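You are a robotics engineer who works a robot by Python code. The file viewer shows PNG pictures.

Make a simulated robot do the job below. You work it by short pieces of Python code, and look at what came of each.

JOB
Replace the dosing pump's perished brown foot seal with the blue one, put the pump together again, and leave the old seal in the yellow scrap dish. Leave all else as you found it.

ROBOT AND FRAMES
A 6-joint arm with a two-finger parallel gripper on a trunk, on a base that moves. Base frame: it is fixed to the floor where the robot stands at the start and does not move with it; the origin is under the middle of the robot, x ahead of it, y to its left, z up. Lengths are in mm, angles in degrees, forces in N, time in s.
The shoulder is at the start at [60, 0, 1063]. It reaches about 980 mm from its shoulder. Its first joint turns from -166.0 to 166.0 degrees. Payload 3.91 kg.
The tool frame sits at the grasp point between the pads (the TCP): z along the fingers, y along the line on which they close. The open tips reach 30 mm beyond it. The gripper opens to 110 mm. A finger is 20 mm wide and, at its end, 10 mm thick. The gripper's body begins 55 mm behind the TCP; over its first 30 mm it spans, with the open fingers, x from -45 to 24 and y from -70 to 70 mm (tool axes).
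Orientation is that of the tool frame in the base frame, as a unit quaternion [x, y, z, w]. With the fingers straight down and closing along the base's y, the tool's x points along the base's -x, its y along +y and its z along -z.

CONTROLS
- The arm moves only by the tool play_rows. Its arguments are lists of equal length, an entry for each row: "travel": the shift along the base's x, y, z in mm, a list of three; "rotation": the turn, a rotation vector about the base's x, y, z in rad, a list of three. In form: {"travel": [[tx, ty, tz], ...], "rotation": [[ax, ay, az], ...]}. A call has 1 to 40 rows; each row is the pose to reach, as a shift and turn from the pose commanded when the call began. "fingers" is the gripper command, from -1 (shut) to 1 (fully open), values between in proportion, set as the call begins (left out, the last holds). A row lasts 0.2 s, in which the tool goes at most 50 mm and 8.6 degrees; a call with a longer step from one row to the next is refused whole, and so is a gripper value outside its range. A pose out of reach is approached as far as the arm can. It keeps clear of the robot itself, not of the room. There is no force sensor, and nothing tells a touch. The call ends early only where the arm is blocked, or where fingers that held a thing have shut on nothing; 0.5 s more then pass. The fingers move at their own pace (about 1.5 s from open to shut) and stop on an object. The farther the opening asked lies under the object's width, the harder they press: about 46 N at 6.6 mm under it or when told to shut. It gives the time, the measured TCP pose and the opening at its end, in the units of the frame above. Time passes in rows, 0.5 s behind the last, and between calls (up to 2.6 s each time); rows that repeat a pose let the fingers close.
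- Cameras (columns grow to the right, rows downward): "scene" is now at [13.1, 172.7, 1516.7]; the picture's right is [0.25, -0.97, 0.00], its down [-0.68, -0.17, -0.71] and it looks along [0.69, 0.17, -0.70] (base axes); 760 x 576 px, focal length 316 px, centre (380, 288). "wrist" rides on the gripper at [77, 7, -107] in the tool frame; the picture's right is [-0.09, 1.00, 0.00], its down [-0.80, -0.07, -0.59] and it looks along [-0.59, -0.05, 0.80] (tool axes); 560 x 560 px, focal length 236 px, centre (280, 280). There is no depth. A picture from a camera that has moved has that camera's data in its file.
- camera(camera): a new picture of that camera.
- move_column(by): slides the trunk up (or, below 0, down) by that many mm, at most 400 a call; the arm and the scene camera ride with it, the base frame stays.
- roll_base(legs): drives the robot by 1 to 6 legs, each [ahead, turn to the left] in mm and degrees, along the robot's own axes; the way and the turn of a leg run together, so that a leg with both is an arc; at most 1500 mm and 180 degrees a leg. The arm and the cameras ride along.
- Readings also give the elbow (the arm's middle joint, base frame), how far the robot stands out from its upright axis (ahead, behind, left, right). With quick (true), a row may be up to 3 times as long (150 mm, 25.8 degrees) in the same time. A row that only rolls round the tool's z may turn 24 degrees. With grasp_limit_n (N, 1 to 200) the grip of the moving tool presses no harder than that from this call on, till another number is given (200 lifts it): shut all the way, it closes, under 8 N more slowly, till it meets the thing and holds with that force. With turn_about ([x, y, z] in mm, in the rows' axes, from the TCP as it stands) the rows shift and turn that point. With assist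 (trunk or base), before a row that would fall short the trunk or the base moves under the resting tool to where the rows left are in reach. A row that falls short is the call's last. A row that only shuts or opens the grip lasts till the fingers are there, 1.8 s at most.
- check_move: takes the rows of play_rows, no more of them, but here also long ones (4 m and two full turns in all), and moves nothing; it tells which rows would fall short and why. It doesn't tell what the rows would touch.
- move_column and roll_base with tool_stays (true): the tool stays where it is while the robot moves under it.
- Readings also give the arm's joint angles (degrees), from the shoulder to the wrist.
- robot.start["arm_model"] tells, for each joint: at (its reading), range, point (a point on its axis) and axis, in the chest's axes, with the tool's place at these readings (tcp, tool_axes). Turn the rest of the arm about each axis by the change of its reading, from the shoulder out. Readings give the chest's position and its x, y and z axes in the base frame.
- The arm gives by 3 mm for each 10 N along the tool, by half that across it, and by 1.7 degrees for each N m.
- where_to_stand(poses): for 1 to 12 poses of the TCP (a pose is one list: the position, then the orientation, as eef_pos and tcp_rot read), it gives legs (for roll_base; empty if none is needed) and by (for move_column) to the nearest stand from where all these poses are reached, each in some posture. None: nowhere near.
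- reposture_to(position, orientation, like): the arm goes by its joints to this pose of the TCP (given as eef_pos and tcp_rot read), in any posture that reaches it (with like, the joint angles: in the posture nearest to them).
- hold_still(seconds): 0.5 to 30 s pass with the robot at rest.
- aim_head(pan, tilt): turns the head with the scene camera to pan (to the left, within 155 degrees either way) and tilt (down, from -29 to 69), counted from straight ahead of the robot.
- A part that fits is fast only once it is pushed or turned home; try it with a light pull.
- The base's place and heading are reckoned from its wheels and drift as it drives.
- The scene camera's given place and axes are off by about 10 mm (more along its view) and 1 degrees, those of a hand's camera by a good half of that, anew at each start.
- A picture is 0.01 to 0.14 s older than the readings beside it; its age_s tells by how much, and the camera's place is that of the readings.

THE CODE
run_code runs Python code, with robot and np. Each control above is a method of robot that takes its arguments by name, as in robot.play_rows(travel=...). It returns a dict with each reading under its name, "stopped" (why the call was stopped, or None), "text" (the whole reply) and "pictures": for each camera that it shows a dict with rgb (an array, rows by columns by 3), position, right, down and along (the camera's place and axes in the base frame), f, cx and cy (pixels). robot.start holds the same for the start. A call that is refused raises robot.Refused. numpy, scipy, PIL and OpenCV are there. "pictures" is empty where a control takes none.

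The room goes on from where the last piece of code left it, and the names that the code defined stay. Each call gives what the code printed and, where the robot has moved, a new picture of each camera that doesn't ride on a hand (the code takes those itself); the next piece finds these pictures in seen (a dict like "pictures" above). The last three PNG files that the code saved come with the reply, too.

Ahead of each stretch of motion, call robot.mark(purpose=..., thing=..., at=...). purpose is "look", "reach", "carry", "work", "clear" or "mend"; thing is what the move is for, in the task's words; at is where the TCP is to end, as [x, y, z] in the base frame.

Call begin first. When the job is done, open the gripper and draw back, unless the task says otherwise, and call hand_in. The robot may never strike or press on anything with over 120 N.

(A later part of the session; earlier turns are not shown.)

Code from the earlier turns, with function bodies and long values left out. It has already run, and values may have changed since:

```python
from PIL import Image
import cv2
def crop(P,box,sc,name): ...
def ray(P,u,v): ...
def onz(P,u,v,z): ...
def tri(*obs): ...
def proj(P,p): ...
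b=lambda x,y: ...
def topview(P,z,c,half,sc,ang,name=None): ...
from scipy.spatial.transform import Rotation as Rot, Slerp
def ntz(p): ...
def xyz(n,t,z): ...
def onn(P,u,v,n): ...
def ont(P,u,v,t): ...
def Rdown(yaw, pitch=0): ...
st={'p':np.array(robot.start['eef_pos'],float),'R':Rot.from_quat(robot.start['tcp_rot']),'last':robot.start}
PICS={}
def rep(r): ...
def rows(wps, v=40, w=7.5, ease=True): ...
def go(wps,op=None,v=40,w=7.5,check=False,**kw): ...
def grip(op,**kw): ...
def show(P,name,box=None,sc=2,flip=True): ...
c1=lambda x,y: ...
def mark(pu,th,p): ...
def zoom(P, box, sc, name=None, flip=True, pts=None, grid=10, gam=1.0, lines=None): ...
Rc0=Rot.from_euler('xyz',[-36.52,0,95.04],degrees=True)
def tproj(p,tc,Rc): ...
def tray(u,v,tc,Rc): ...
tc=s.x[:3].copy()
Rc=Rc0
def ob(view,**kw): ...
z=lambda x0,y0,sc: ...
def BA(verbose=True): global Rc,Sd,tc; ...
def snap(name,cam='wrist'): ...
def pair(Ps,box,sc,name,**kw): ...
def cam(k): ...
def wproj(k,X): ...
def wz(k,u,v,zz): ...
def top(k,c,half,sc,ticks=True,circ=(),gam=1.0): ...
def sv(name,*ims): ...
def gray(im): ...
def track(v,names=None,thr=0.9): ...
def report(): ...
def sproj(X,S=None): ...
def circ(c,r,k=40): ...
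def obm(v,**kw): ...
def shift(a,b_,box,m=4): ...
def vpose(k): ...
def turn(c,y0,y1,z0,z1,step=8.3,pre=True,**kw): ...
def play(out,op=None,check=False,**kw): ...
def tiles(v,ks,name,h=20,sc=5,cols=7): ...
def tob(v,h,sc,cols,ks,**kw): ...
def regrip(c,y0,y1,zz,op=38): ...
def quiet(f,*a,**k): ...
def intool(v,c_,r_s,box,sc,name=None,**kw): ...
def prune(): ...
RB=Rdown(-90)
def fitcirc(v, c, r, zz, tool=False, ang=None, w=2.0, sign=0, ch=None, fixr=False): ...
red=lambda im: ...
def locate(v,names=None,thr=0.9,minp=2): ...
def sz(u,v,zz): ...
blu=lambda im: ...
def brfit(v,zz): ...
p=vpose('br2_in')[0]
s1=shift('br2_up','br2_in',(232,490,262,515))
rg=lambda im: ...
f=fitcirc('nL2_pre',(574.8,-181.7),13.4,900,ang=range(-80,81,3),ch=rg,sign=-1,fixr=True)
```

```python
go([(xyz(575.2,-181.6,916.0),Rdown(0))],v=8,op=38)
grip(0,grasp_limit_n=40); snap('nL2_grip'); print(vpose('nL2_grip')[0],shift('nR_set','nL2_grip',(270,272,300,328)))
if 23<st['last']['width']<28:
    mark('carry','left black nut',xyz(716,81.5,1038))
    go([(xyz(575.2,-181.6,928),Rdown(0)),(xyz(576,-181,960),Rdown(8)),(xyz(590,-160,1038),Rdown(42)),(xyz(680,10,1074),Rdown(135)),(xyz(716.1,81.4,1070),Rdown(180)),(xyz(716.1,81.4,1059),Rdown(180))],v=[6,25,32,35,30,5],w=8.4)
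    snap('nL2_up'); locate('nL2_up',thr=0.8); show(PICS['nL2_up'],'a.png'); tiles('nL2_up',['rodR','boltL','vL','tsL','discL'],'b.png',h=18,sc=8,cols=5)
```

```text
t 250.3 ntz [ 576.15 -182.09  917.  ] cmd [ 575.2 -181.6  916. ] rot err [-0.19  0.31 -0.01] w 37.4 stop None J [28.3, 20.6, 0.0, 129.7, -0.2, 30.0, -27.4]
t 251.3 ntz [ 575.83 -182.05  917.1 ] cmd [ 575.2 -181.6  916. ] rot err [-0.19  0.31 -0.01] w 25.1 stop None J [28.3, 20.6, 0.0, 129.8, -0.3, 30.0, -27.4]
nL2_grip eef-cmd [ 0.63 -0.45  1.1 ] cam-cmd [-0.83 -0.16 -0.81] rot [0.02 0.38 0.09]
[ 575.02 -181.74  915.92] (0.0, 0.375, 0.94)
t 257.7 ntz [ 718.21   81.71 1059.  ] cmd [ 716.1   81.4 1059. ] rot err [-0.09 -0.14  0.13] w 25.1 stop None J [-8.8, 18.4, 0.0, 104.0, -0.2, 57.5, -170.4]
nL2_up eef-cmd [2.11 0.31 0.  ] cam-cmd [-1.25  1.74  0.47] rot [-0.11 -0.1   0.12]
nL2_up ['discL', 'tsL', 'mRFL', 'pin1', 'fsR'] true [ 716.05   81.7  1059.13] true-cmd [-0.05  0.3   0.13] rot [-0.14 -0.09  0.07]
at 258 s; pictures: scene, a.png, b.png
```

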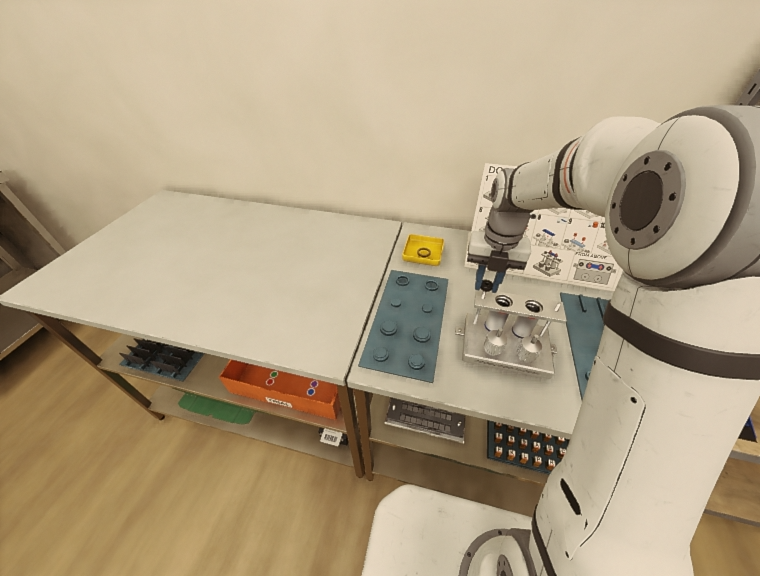

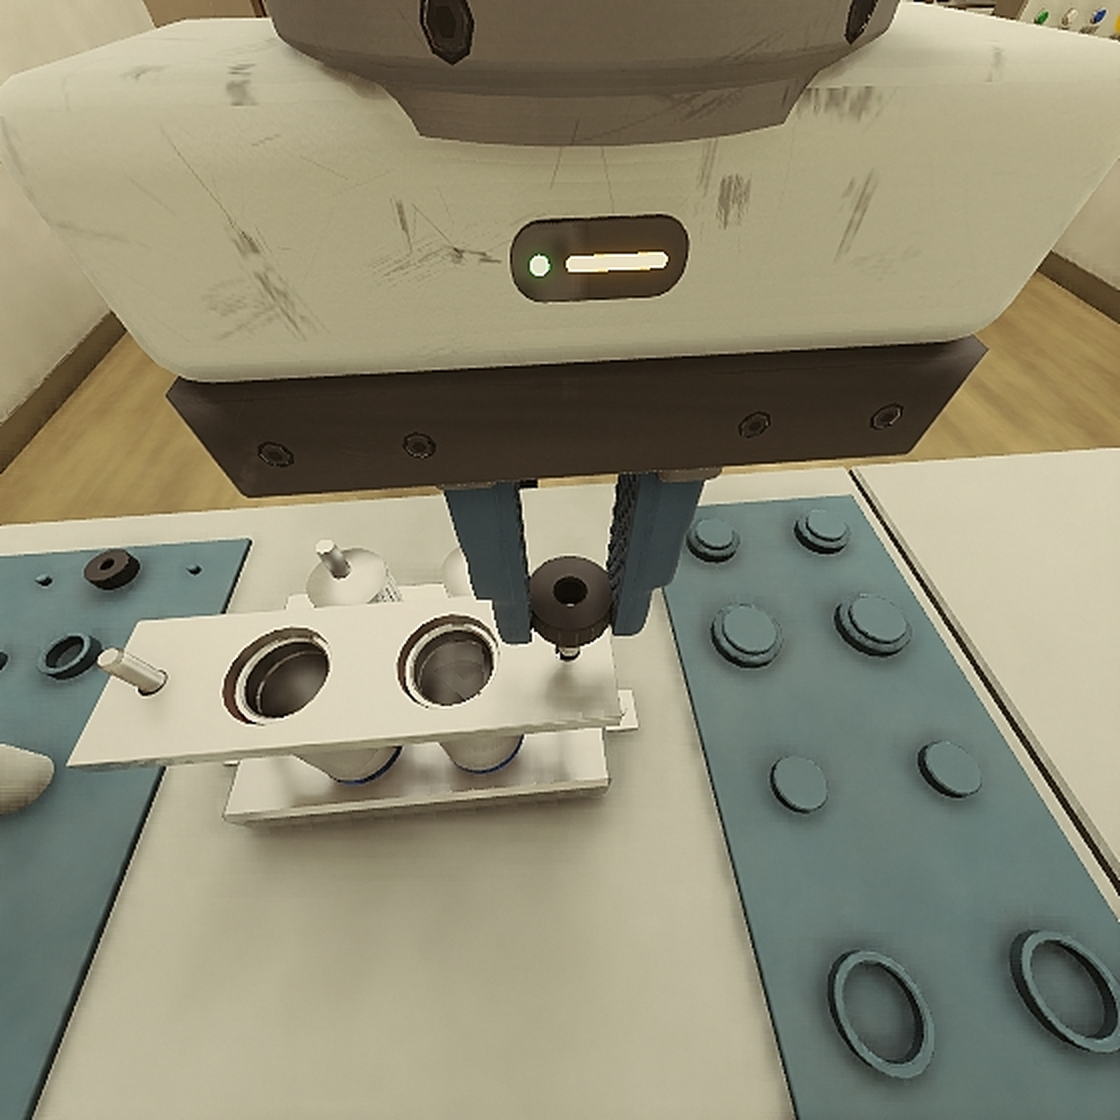

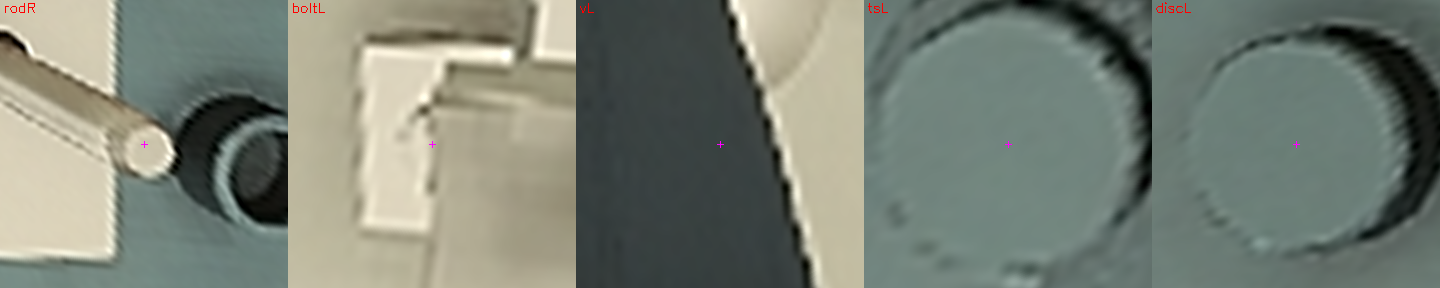

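```python
go([(xyz(715.3,81.4,1056),Rdown(180)),(xyz(715.3,81.4,1049),Rdown(180)),(xyz(715.5,81.4,1035.5),Rdown(180))],v=[3,2,3.4])
snap('nL2_on'); p=locate('nL2_on',thr=0.8); pair(['nL_t1360','nL2_up','nL2_on'],(250,265,320,335),7.5,'a.png',gam=0.7)
```

```text
t 259.9 ntz [ 716.34   81.04 1036.7 ] cmd [ 715.5   81.4 1035.5] rot err [-0.09 -0.14  0.13] w 25.1 stop None J [-8.8, 19.7, 0.0, 105.8, -0.1, 54.3, -170.4]
nL2_on eef-cmd [ 0.84 -0.36  1.2 ] cam-cmd [-2.05  1.44  1.49] rot [-0.11 -0.16  0.05]
nL2_on ['discL', 'tsL', 'mRFL', 'pin1', 'rodL', 'fsR'] true [ 715.04   81.79 1037.28] true-cmd [-0.46  0.39  1.78] rot [-0.11 -0.06  0.04]
at 260 s; pictures: scene, a.png
```

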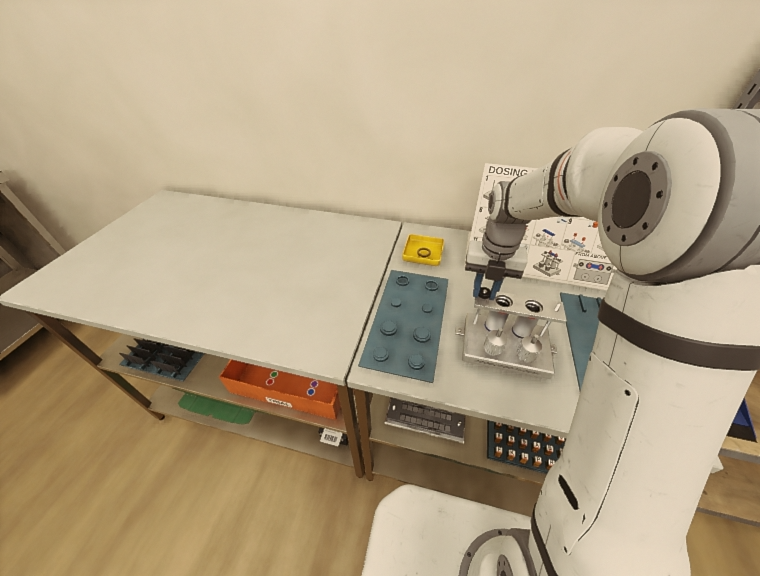

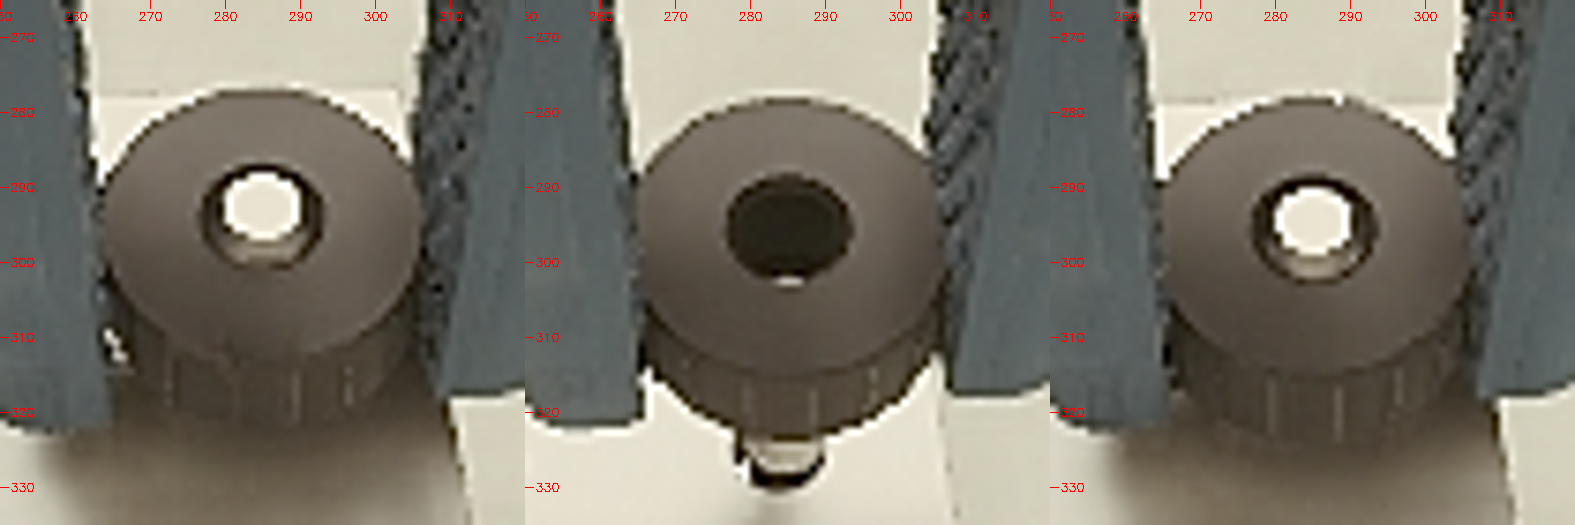

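```python
def rodnut(v):
    im=gray(np.ascontiguousarray(PICS[v]['rgb'][::-1,::-1])); col=cv2.resize(im[268:305,283:287].mean(1,keepdims=True),None,fx=1,fy=10,interpolation=cv2.INTER_CUBIC)[:,0]
    g=np.gradient(col); a=g[:150].argmin(); b_=a+30+g[a+30:a+160].argmax(); return round(268+a/10,1),round((b_-a)/10,1)
print([(v,rodnut(v)) for v in ['nL_g0','nL_t340','nL_t680','nL_t1020','nL_t1360','nL2_on']])
cL=np.array([716.1,81.6])
mark('work','left black nut',xyz(cL[0],cL[1],1032.3))
turn(cL,180,-160,1035.7,1034.6,step=20,pre=False)
snap('nL2_340'); locate('nL2_340',thr=0.8); print(rodnut('nL2_340')); pair(['nL2_on','nL2_340','nL_g1020'],(250,265,320,335),7.5,'a.png',gam=0.7)
```

```text
[('nL_g0', (np.float64(276.9), np.float64(7.2))), ('nL_t340', (np.float64(277.0), np.float64(8.7))), ('nL_t680', (np.float64(276.4), np.float64(9.5))), ('nL_t1020', (np.float64(277.0), np.float64(10.4))), ('nL_t1360', (np.float64(276.9), np.float64(11.1))), ('nL2_on', (np.float64(277.9), np.float64(12.1)))]
t 263.8 ntz [ 714.99   81.46 1036.8 ] cmd [ 716.1   81.6 1034.6] rot err [-0.06 -0.15  0.13] w 25.1 stop None J [-8.8, 19.9, 0.0, 105.8, -0.1, 54.3, 169.5]
nL2_340 eef-cmd [-1.11 -0.14  2.2 ] cam-cmd [-2.25  1.55  1.57] rot [-0.02 -0.12  0.15]
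nL2_340 ['discL', 'tsL', 'rodL', 'fsR'] true [ 714.86   81.49 1035.62] true-cmd [-1.24 -0.11  1.02] rot [-0.03 -0.05  0.17]
(np.float64(277.9), np.float64(11.1))
at 264 s; pictures: scene, a.png
```

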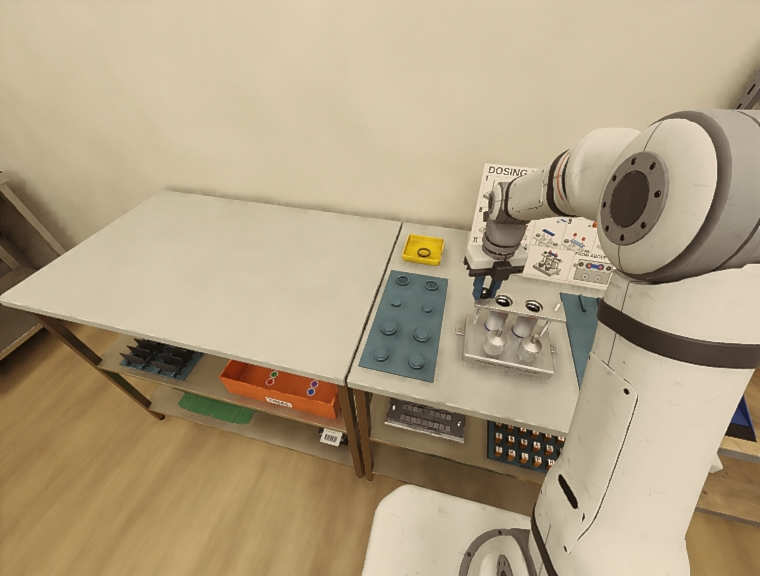

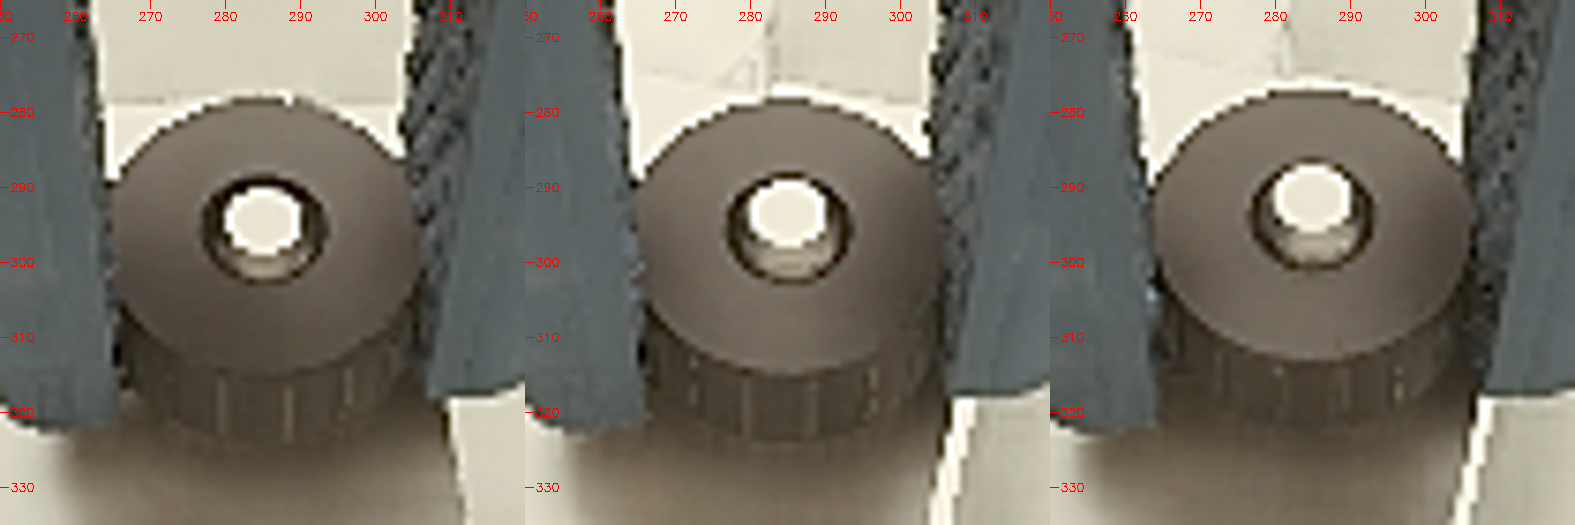

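```python
def yawerr(v): 
    Q=PICS[v]; R=Rot.from_matrix(np.stack([Q['right'],Q['down'],Q['along']],1))*Rc0.inv(); return round(float(np.degrees((R*Q['cmd'][1].inv()).as_rotvec())[2]),2)
tt=340; zc=1036.2
for i in range(3):
    quiet(regrip,cL,-160,180,zc); g=f'nL2_g{tt}'; quiet(snap,g)
    quiet(turn,cL,180,-160,zc,zc-1.4,step=(22 if i<2 else 17),pre=False); tt+=340
    e=f'nL2_{tt}'; quiet(snap,e); pe=quiet(locate,e,thr=0.8)
    print(tt,pe,rodnut(g),rodnut(e),yawerr(e),st['last']['width'],shift(g,e,(272,314,298,321)))
    zc-=1.18
    if yawerr(e)>0.6: break
pair([g,e,'nL_g0'],(250,265,320,335),7.5,'a.png',gam=0.7)
```

```text
680 [ 716.62   82.15 1034.74] (np.float64(275.9), np.float64(11.1)) (np.float64(275.9), np.float64(10.0)) -0.09 26.7 (0.0, -0.25, 0.77)
1020 [ 715.64   81.64 1033.1 ] (np.float64(277.0), np.float64(10.0)) (np.float64(277.0), np.float64(8.9)) -0.01 25.0 (2.0, -0.125, 0.59)
1360 [ 715.77   81.84 1032.06] (np.float64(276.9), np.float64(8.3)) (np.float64(276.9), np.float64(7.1)) -0.13 26.9 (0.0, 0.0, 0.57)
at 291 s; pictures: scene, a.png
```

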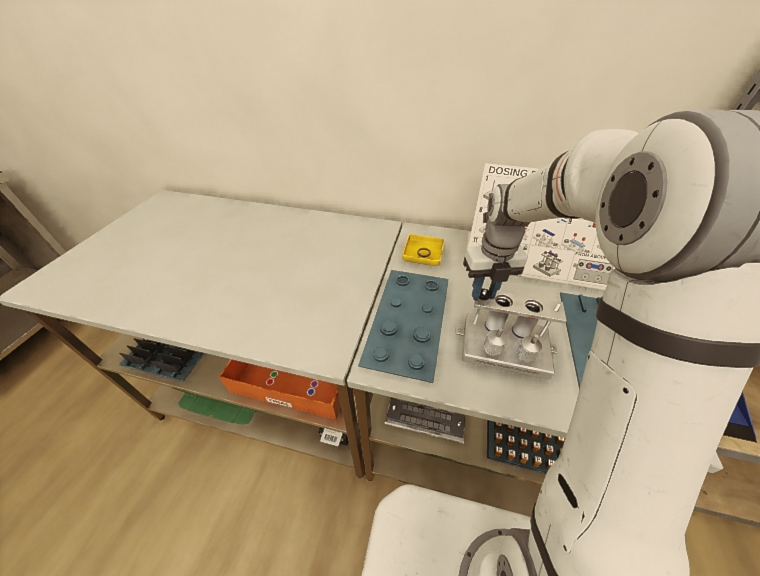

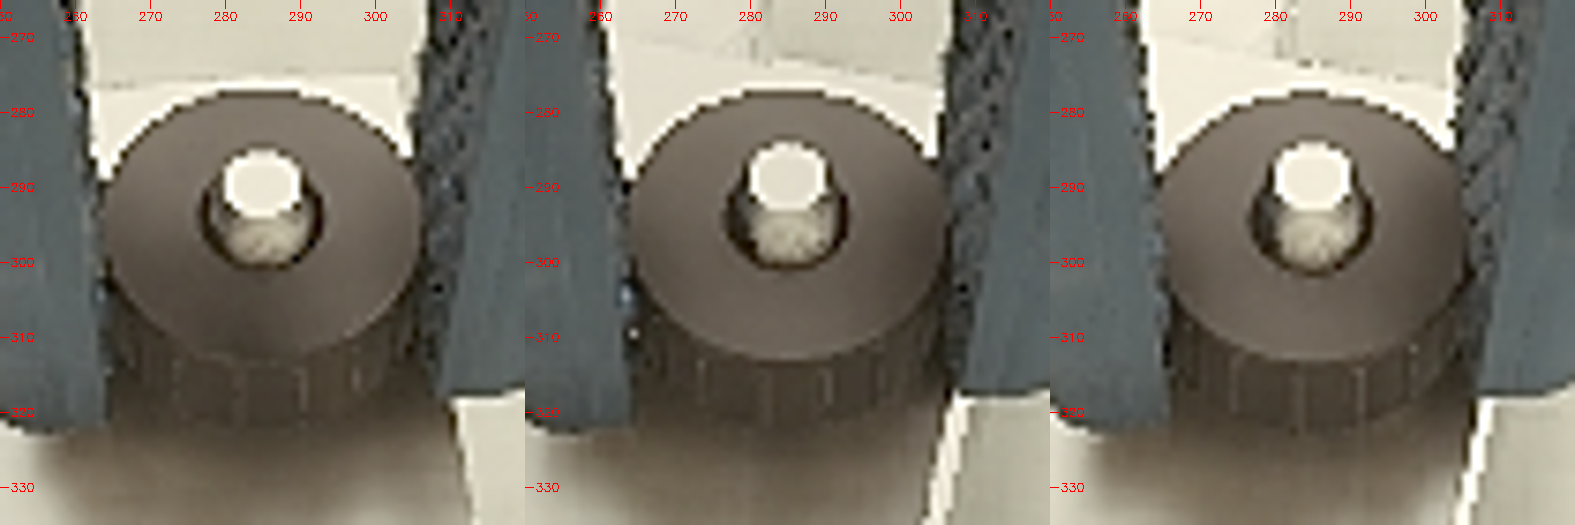

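```python
zc=1032.6
regrip(cL,-160,30,zc); snap('nL3_g'); y=30; names=['nL3_g']
for d in [45]+[15]*9:
    quiet(turn,cL,y,y-d,zc,zc-d/360*1.25,step=12,pre=False); y-=d; zc-=d/360*1.25
    e=f'nL3_{y}'; quiet(snap,e); names.append(e); print(30-y,yawerr(e),rodnut(e),st['last']['width'],shift('nL3_g',e,(272,314,298,321)))
    if yawerr(e)>0.7: break
pair([names[0]]+names[-2:],(250,265,320,335),7.5,'a.png',gam=0.6)
```

```text
t 291.5 ntz [ 717.57   82.01 1032.  ] cmd [ 716.1   81.6 1032.6] rot err [ 0.13 -0.32 -0.27] w 37.8 stop None J [-8.7, 20.1, 0.0, 106.1, -0.1, 53.4, 169.9]
t 293.7 ntz [ 717.59   81.33 1032.9 ] cmd [ 716.1   81.6 1032.6] rot err [-0.01  0.51  0.24] w 37.8 stop None J [-8.6, 20.4, 0.0, 105.5, 0.3, 54.5, -20.9]
t 294.7 ntz [ 717.44   81.96 1032.6 ] cmd [ 716.1   81.6 1032.6] rot err [-0.11  0.46  0.24] w 25.9 stop None J [-8.7, 20.5, 0.0, 105.5, 0.3, 54.5, -20.9]
nL3_g eef-cmd [1.34 0.36 0.  ] cam-cmd [0.55 1.42 1.19] rot [0.06 0.62 0.28]
45 0.08 (np.float64(279.0), np.float64(7.9)) 25.8 (0.125, -0.125, 0.72)
60 -0.11 (np.float64(279.0), np.float64(7.9)) 25.8 (0.125, 0.0, 0.73)
75 -0.03 (np.float64(279.0), np.float64(7.9)) 25.8 (0.25, 0.0, 0.7)
90 0.01 (np.float64(279.0), np.float64(7.9)) 25.8 (0.125, 0.0, 0.77)
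105 0.02 (np.float64(279.0), np.float64(7.9)) 25.8 (0.25, -0.125, 0.7)
120 0.08 (np.float64(278.9), np.float64(15.9)) 25.8 (0.0, 0.0, 0.68)
135 0.1 (np.float64(279.0), np.float64(7.8)) 25.8 (0.0, 0.0, 0.45)
150 -0.07 (np.float64(279.0), np.float64(7.5)) 25.6 (1.875, -1.25, 0.22)
165 -0.0 (np.float64(277.9), np.float64(7.1)) 25.0 (0.0, -3.25, 0.6)
180 0.1 (np.float64(278.0), np.float64(6.9)) 25.0 (-0.125, -3.25, 0.64)
at 302 s; pictures: scene, a.png
```

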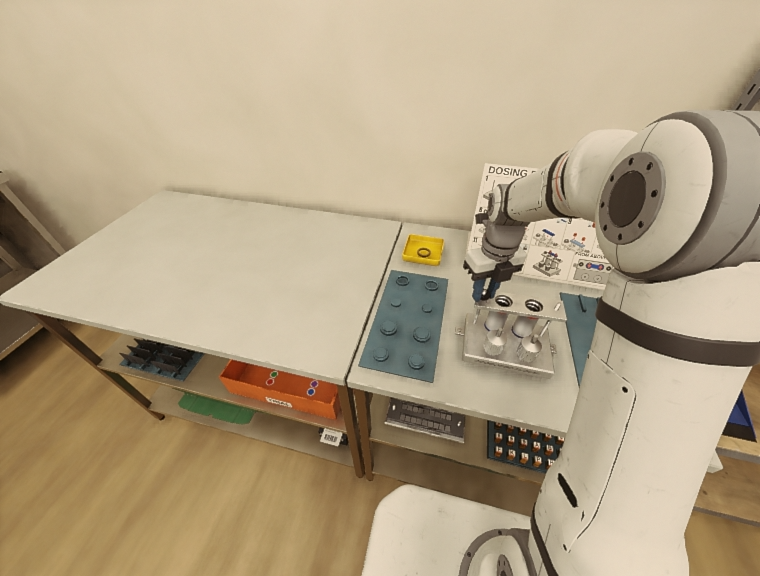

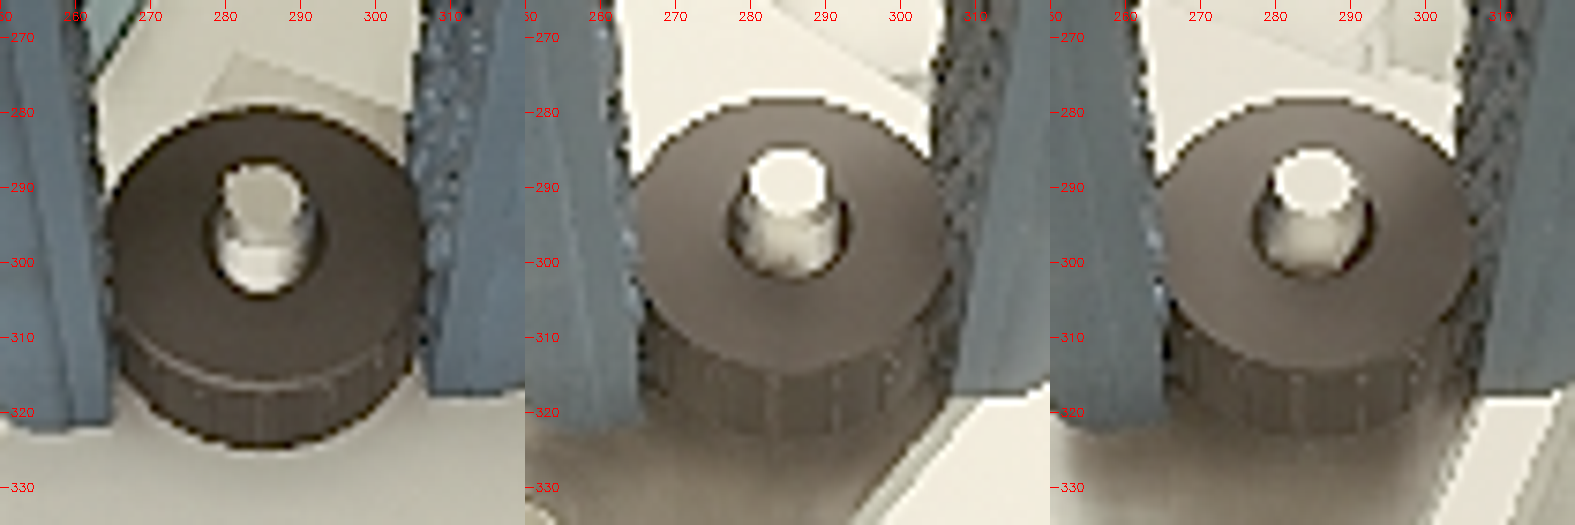

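```python
def unroll(v,c_=(0,0),r=13.4,z0=17,z1=28):
    a=np.radians(np.arange(-60,60,0.25)); zz=np.arange(z0,z1,0.2)
    X=np.stack(np.broadcast_arrays(c_[0]+r*np.cos(a)[None],c_[1]-r*np.sin(a)[None],zz[:,None]),-1)
    uv=tproj(X.reshape(-1,3),tc,Rc).reshape(len(zz),-1,2).astype(np.float32)
    im=cv2.remap(gray(np.ascontiguousarray(PICS[v]['rgb'][::-1,::-1])),uv[...,0]-.5,uv[...,1]-.5,cv2.INTER_CUBIC)
    im=im-cv2.GaussianBlur(im,(0,0),20); im=np.clip(128+im*12,0,255).astype(np.uint8); cv2.putText(im,v,(2,12),0,.4,255); return im
Image.fromarray(np.vstack([unroll(v,(1.3,0)) for v in names])).resize((960,1210)).save('a.png')
Image.fromarray(np.vstack([np.hstack([zoom(PICS[v],(255,270,315,330),6.5,gam=0.55) for v in names[i:i+4]]) for i in (3,7)])).save('b.png')
for v in names[4:]: locate(v,thr=0.8)
```

```text
nL3_-60 ['ringLR', 'baseFL'] true [ 716.4    80.16 1032.38] true-cmd [ 0.3  -1.44  0.09] rot [ 0.3  -0.01  0.05]
nL3_-75 ['baseFL', 'mLFR'] true [ 716.1    79.77 1032.81] true-cmd [-0.   -1.83  0.58] rot [ 0.28 -0.05  0.05]
nL3_-90 ['baseFL', 'vL', 'mLFR', 'fsR'] true [ 715.47   79.56 1031.97] true-cmd [-0.63 -2.04 -0.22] rot [ 0.15 -0.05  0.1 ]
nL3_-105 ['baseFL', 'mLFR', 'fsR'] true [ 715.     79.74 1032.06] true-cmd [-1.1  -1.86 -0.07] rot [-0.03 -0.    0.11]
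nL3_-120 ['baseFL', 'fsR'] true [ 714.28   79.94 1031.45] true-cmd [-1.82 -1.66 -0.63] rot [ 0.03 -0.18 -0.04]
nL3_-135 ['baseFL', 'fsR'] true [ 715.13   81.28 1031.85] true-cmd [-0.97 -0.32 -0.18] rot [ 0.08 -0.06  0.02]
nL3_-150 ['tsL', 'rodL', 'boltL', 'fsR'] true [ 715.33   81.38 1031.94] true-cmd [-0.77 -0.22 -0.04] rot [0.12 0.03 0.09]
at 302 s; pictures: a.png, b.png
```

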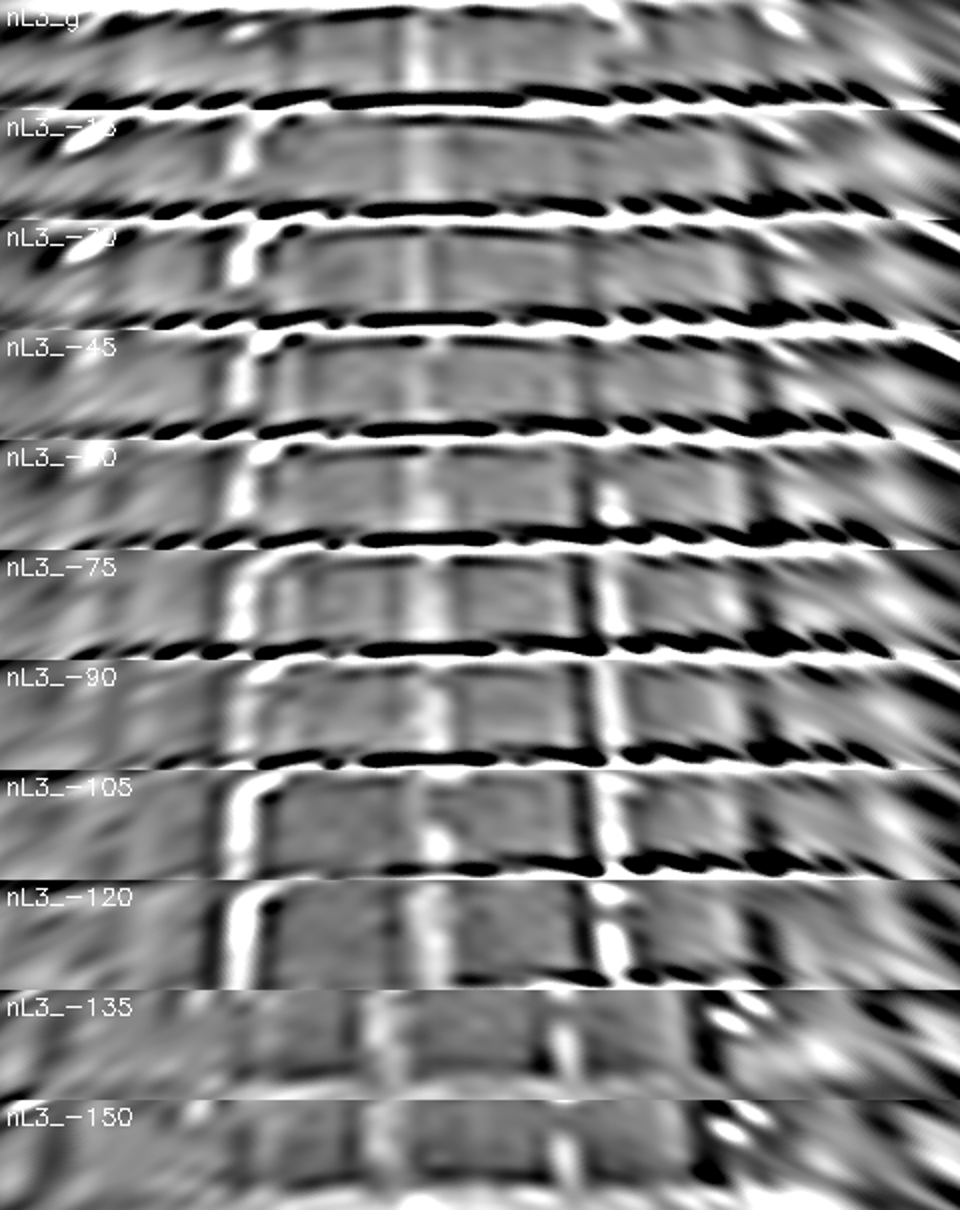

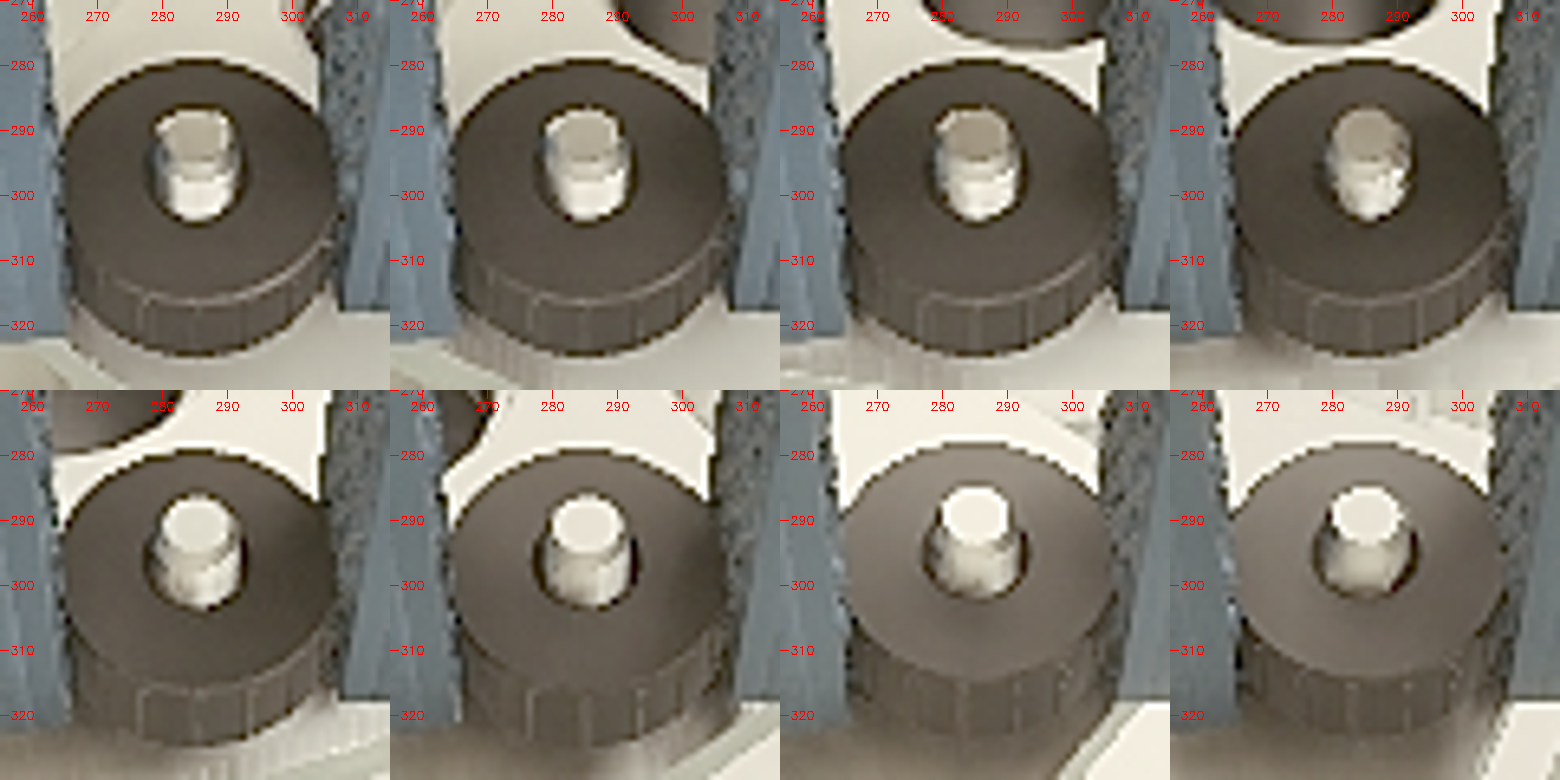

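```python
def nuth(v):
    im=gray(np.ascontiguousarray(PICS[v]['rgb'][::-1,::-1]))
    f=fitcirc(v,(0,0),13.3,16,True,range(125,236,2),sign=1,fixr=True,w=2.5)
    g=fitcirc(v,(f[0]+0.3,f[1]),3.1,10,True,range(110,251,4),sign=-1,fixr=True,w=2.8)
    u1=tproj(np.array([f[0],f[1],16]),tc,Rc); u2=tproj(np.array([g[0],g[1],10]),tc,Rc)
    zs=np.linspace(0,25,2501); vs=tproj(np.stack([0*zs+f[0],0*zs+f[1],zs],1),tc,Rc)[:,1]
    return round(float(16-zs[np.abs(vs-u2[1]).argmin()]),2)
for v in ['nL_g0','nL_t340','nL_g340','nL_t680','nL_g680','nL_t1020','nL_g1020','nL_t1360','nL2_on','nL2_340','nL2_g340','nL2_680','nL2_g680','nL2_1020','nL2_g1020','nL2_1360']+names+['nR_grip','nR_t90','nR_t240','nR_t565','nR_t890','nR_t1215']: print(v,nuth(v),end='; ')
```

```text
nL_g0 6.45; nL_t340 4.89; nL_g340 5.02; nL_t680 3.61; nL_g680 3.51; nL_t1020 2.58; nL_g1020 2.72; nL_t1360 16.0; nL2_on 14.09; nL2_340 2.18; nL2_g340 1.81; nL2_680 3.05; nL2_g680 3.03; nL2_1020 4.23; nL2_g1020 4.73; nL2_1360 5.93; nL3_g 5.7; nL3_-15 5.75; nL3_-30 5.66; nL3_-45 5.73; nL3_-60 5.83; nL3_-75 6.06; nL3_-90 5.7; nL3_-105 5.97; nL3_-120 6.17; nL3_-135 6.45; nL3_-150 6.36; nR_grip 5.53; nR_t90 5.46; nR_t240 5.02; nR_t565 3.83; nR_t890 2.78; nR_t1215 16.0;
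at 302 s; pictures: none, as the robot has not moved
```

```python
zc=1032.2; cL=np.array([715.7,81.5])
regrip(cL,-150,-15,zc); snap('nL4_g'); y=-15; names=['nL4_g']; w0=st['last']['width']
for d in [15]*4:
    quiet(turn,cL,y,y-d,zc,zc,step=8,pre=False); y-=d
    e=f'nL4_{y}'; quiet(snap,e); names.append(e); print(-15-y,yawerr(e),nuth(e),st['last']['width'],shift('nL4_g',e,(272,314,298,321)))
    if yawerr(e)>0.6 or abs(st['last']['width']-w0)>0.6: break
Image.fromarray(np.vstack([unroll(v,(0.5,0)) for v in names])).resize((960,110*len(names))).save('a.png')
pair(names,(255,270,315,330),5,'b.png',gam=0.55)
```

```text
t 303.0 ntz [ 716.65   83.33 1032.4 ] cmd [ 715.7   81.5 1032.2] rot err [ 0.1   0.05 -0.12] w 38.2 stop None J [-8.8, 20.2, 0.0, 106.0, 0.1, 53.8, 159.7]
t 304.6 ntz [ 715.81   80.85 1031.7 ] cmd [ 715.7   81.5 1032.2] rot err [-0.04  0.46  0.03] w 38.2 stop None J [-8.6, 20.3, 0.0, 105.9, 0.3, 54.1, 24.2]
t 305.7 ntz [ 716.42   81.67 1032.2 ] cmd [ 715.7   81.5 1032.2] rot err [0.1  0.12 0.37] w 24.9 stop None J [-8.7, 20.2, 0.0, 106.0, 0.0, 53.8, 24.1]
nL4_g eef-cmd [0.72 0.17 0.  ] cam-cmd [-0.31  1.1  -0.94] rot [-0.02  0.05  0.47]
15 0.95 6.35 24.9 (0.0, 0.0, 0.91)
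at 307 s; pictures: scene, a.png, b.png
```

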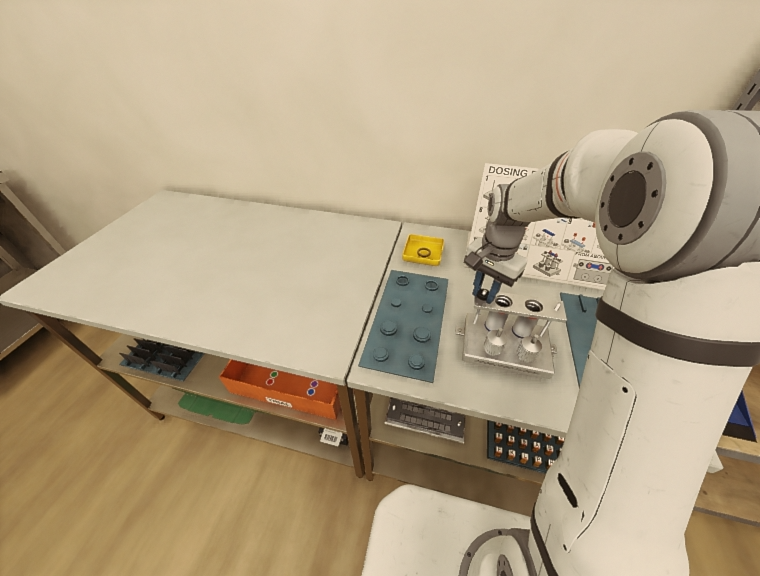

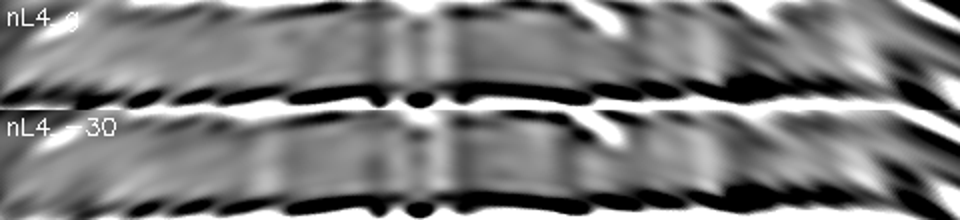

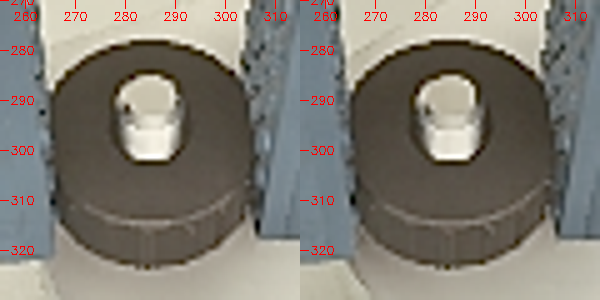

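```python
turn(cL,y,y-6,zc,zc,step=3,pre=False); y-=6
e=f'nL4_{y}'; quiet(snap,e); names.append(e); print(-15-y,yawerr(e),nuth(e),st['last']['width'],shift('nL4_g',e,(272,314,298,321)))
Image.fromarray(np.vstack([unroll(v,(0.5,0)) for v in names])).resize((960,110*len(names))).save('a.png')
```

```text
t 307.3 ntz [ 716.42   81.67 1032.1 ] cmd [ 715.7   81.5 1032.2] rot err [0.   0.   0.26] w 24.9 stop None J [-8.8, 20.2, 0.0, 106.1, 0.0, 53.8, 45.5]
21 0.17 6.4 24.9 (0.0, 0.0, 0.91)
at 307 s; pictures: scene, a.png
```

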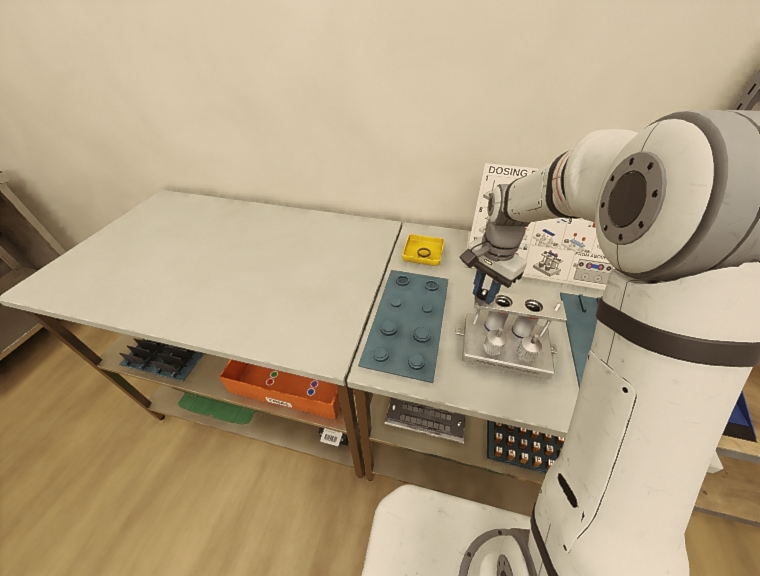

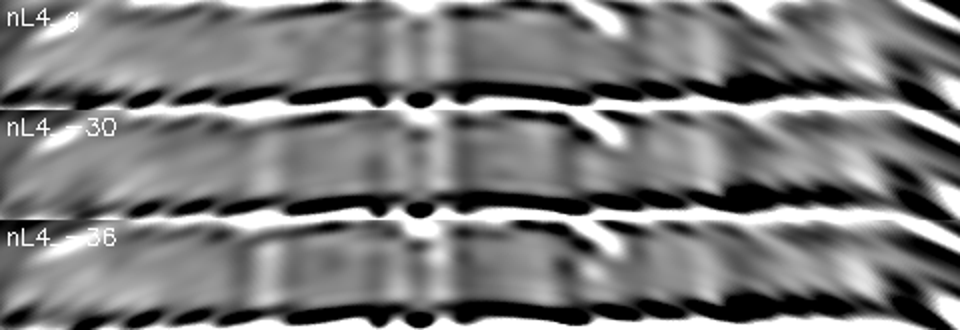

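```python
for d in [20]*6:
    quiet(turn,cL,y,y-d,zc,zc,step=7,pre=False); y-=d
    e=f'nL4_{y}'; quiet(snap,e); names.append(e); print(-15-y,yawerr(e),nuth(e),st['last']['width'],shift('nL4_g',e,(272,314,298,321)))
    if yawerr(e)>1.1 or abs(st['last']['width']-w0)>0.5: break
Image.fromarray(np.vstack([unroll(v,(0.5,0)) for v in names])).resize((960,110*len(names))).save('a.png')
```

```text
41 -0.01 6.37 24.9 (0.0, 0.0, 0.81)
61 0.23 6.4 24.9 (-0.25, 0.0, 0.68)
81 0.09 6.61 24.9 (-0.125, 0.0, 0.63)
101 0.17 6.68 24.9 (0.375, 0.125, 0.52)
121 0.42 6.66 24.9 (0.125, -0.5, 0.66)
141 -0.01 6.64 24.9 (-0.125, -1.0, 0.75)
at 313 s; pictures: scene, a.png
```

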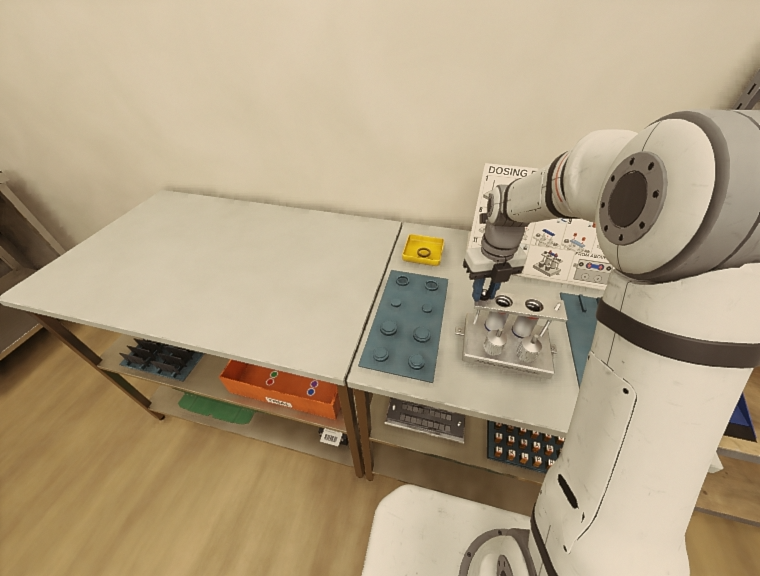

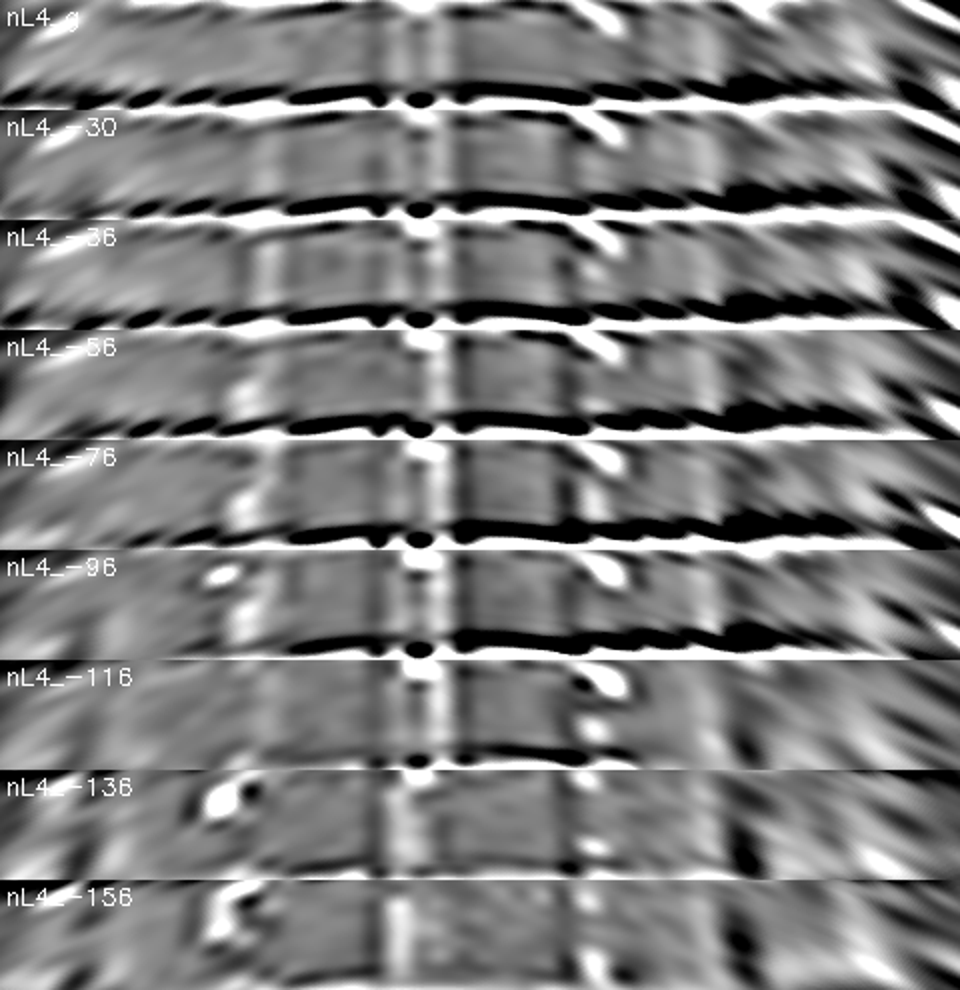

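```python
vs=['nL_g0','nL2_1360','nL3_-150','nL4_-156']
for v in vs: locate(v,thr=0.8)
Image.fromarray(np.vstack([top(v,[716,4,1000.9],(34,104),4.6) for v in vs])).save('a.png')
Image.fromarray(np.vstack([np.hstack([zoom(PICS[v],(45,225,205,320),4.8) for v in vs[i:i+2]]) for i in (0,2)])).save('b.png')
Sx=snap('S_n','scene'); pair([PICS['S_y100'],Sx],(470,275,575,335),7.5,'c.png',flip=False)
```

```text
nL_g0 ['discL', 'tsL', 'rodL', 'boltL', 'fsR'] true [ 716.03   81.83 1032.39] true-cmd [-0.27  0.3  -0.21] rot [ 0.06 -0.1  -0.05]
nL2_1360 ['discL', 'tsL', 'rodL', 'boltL', 'fsR'] true [ 715.77   81.84 1032.06] true-cmd [-0.33  0.24 -0.38] rot [-0.01 -0.37 -0.15]
nL3_-150 ['tsL', 'rodL', 'boltL', 'fsR'] true [ 715.33   81.38 1031.94] true-cmd [-0.77 -0.22 -0.04] rot [0.12 0.03 0.09]
nL4_-156 ['discL', 'tsL', 'rodL', 'boltL', 'fsR'] true [ 714.95   81.56 1031.48] true-cmd [-0.75  0.06 -0.72] rot [-0.29 -0.47 -0.02]
at 313 s; pictures: a.png, b.png, c.png
```

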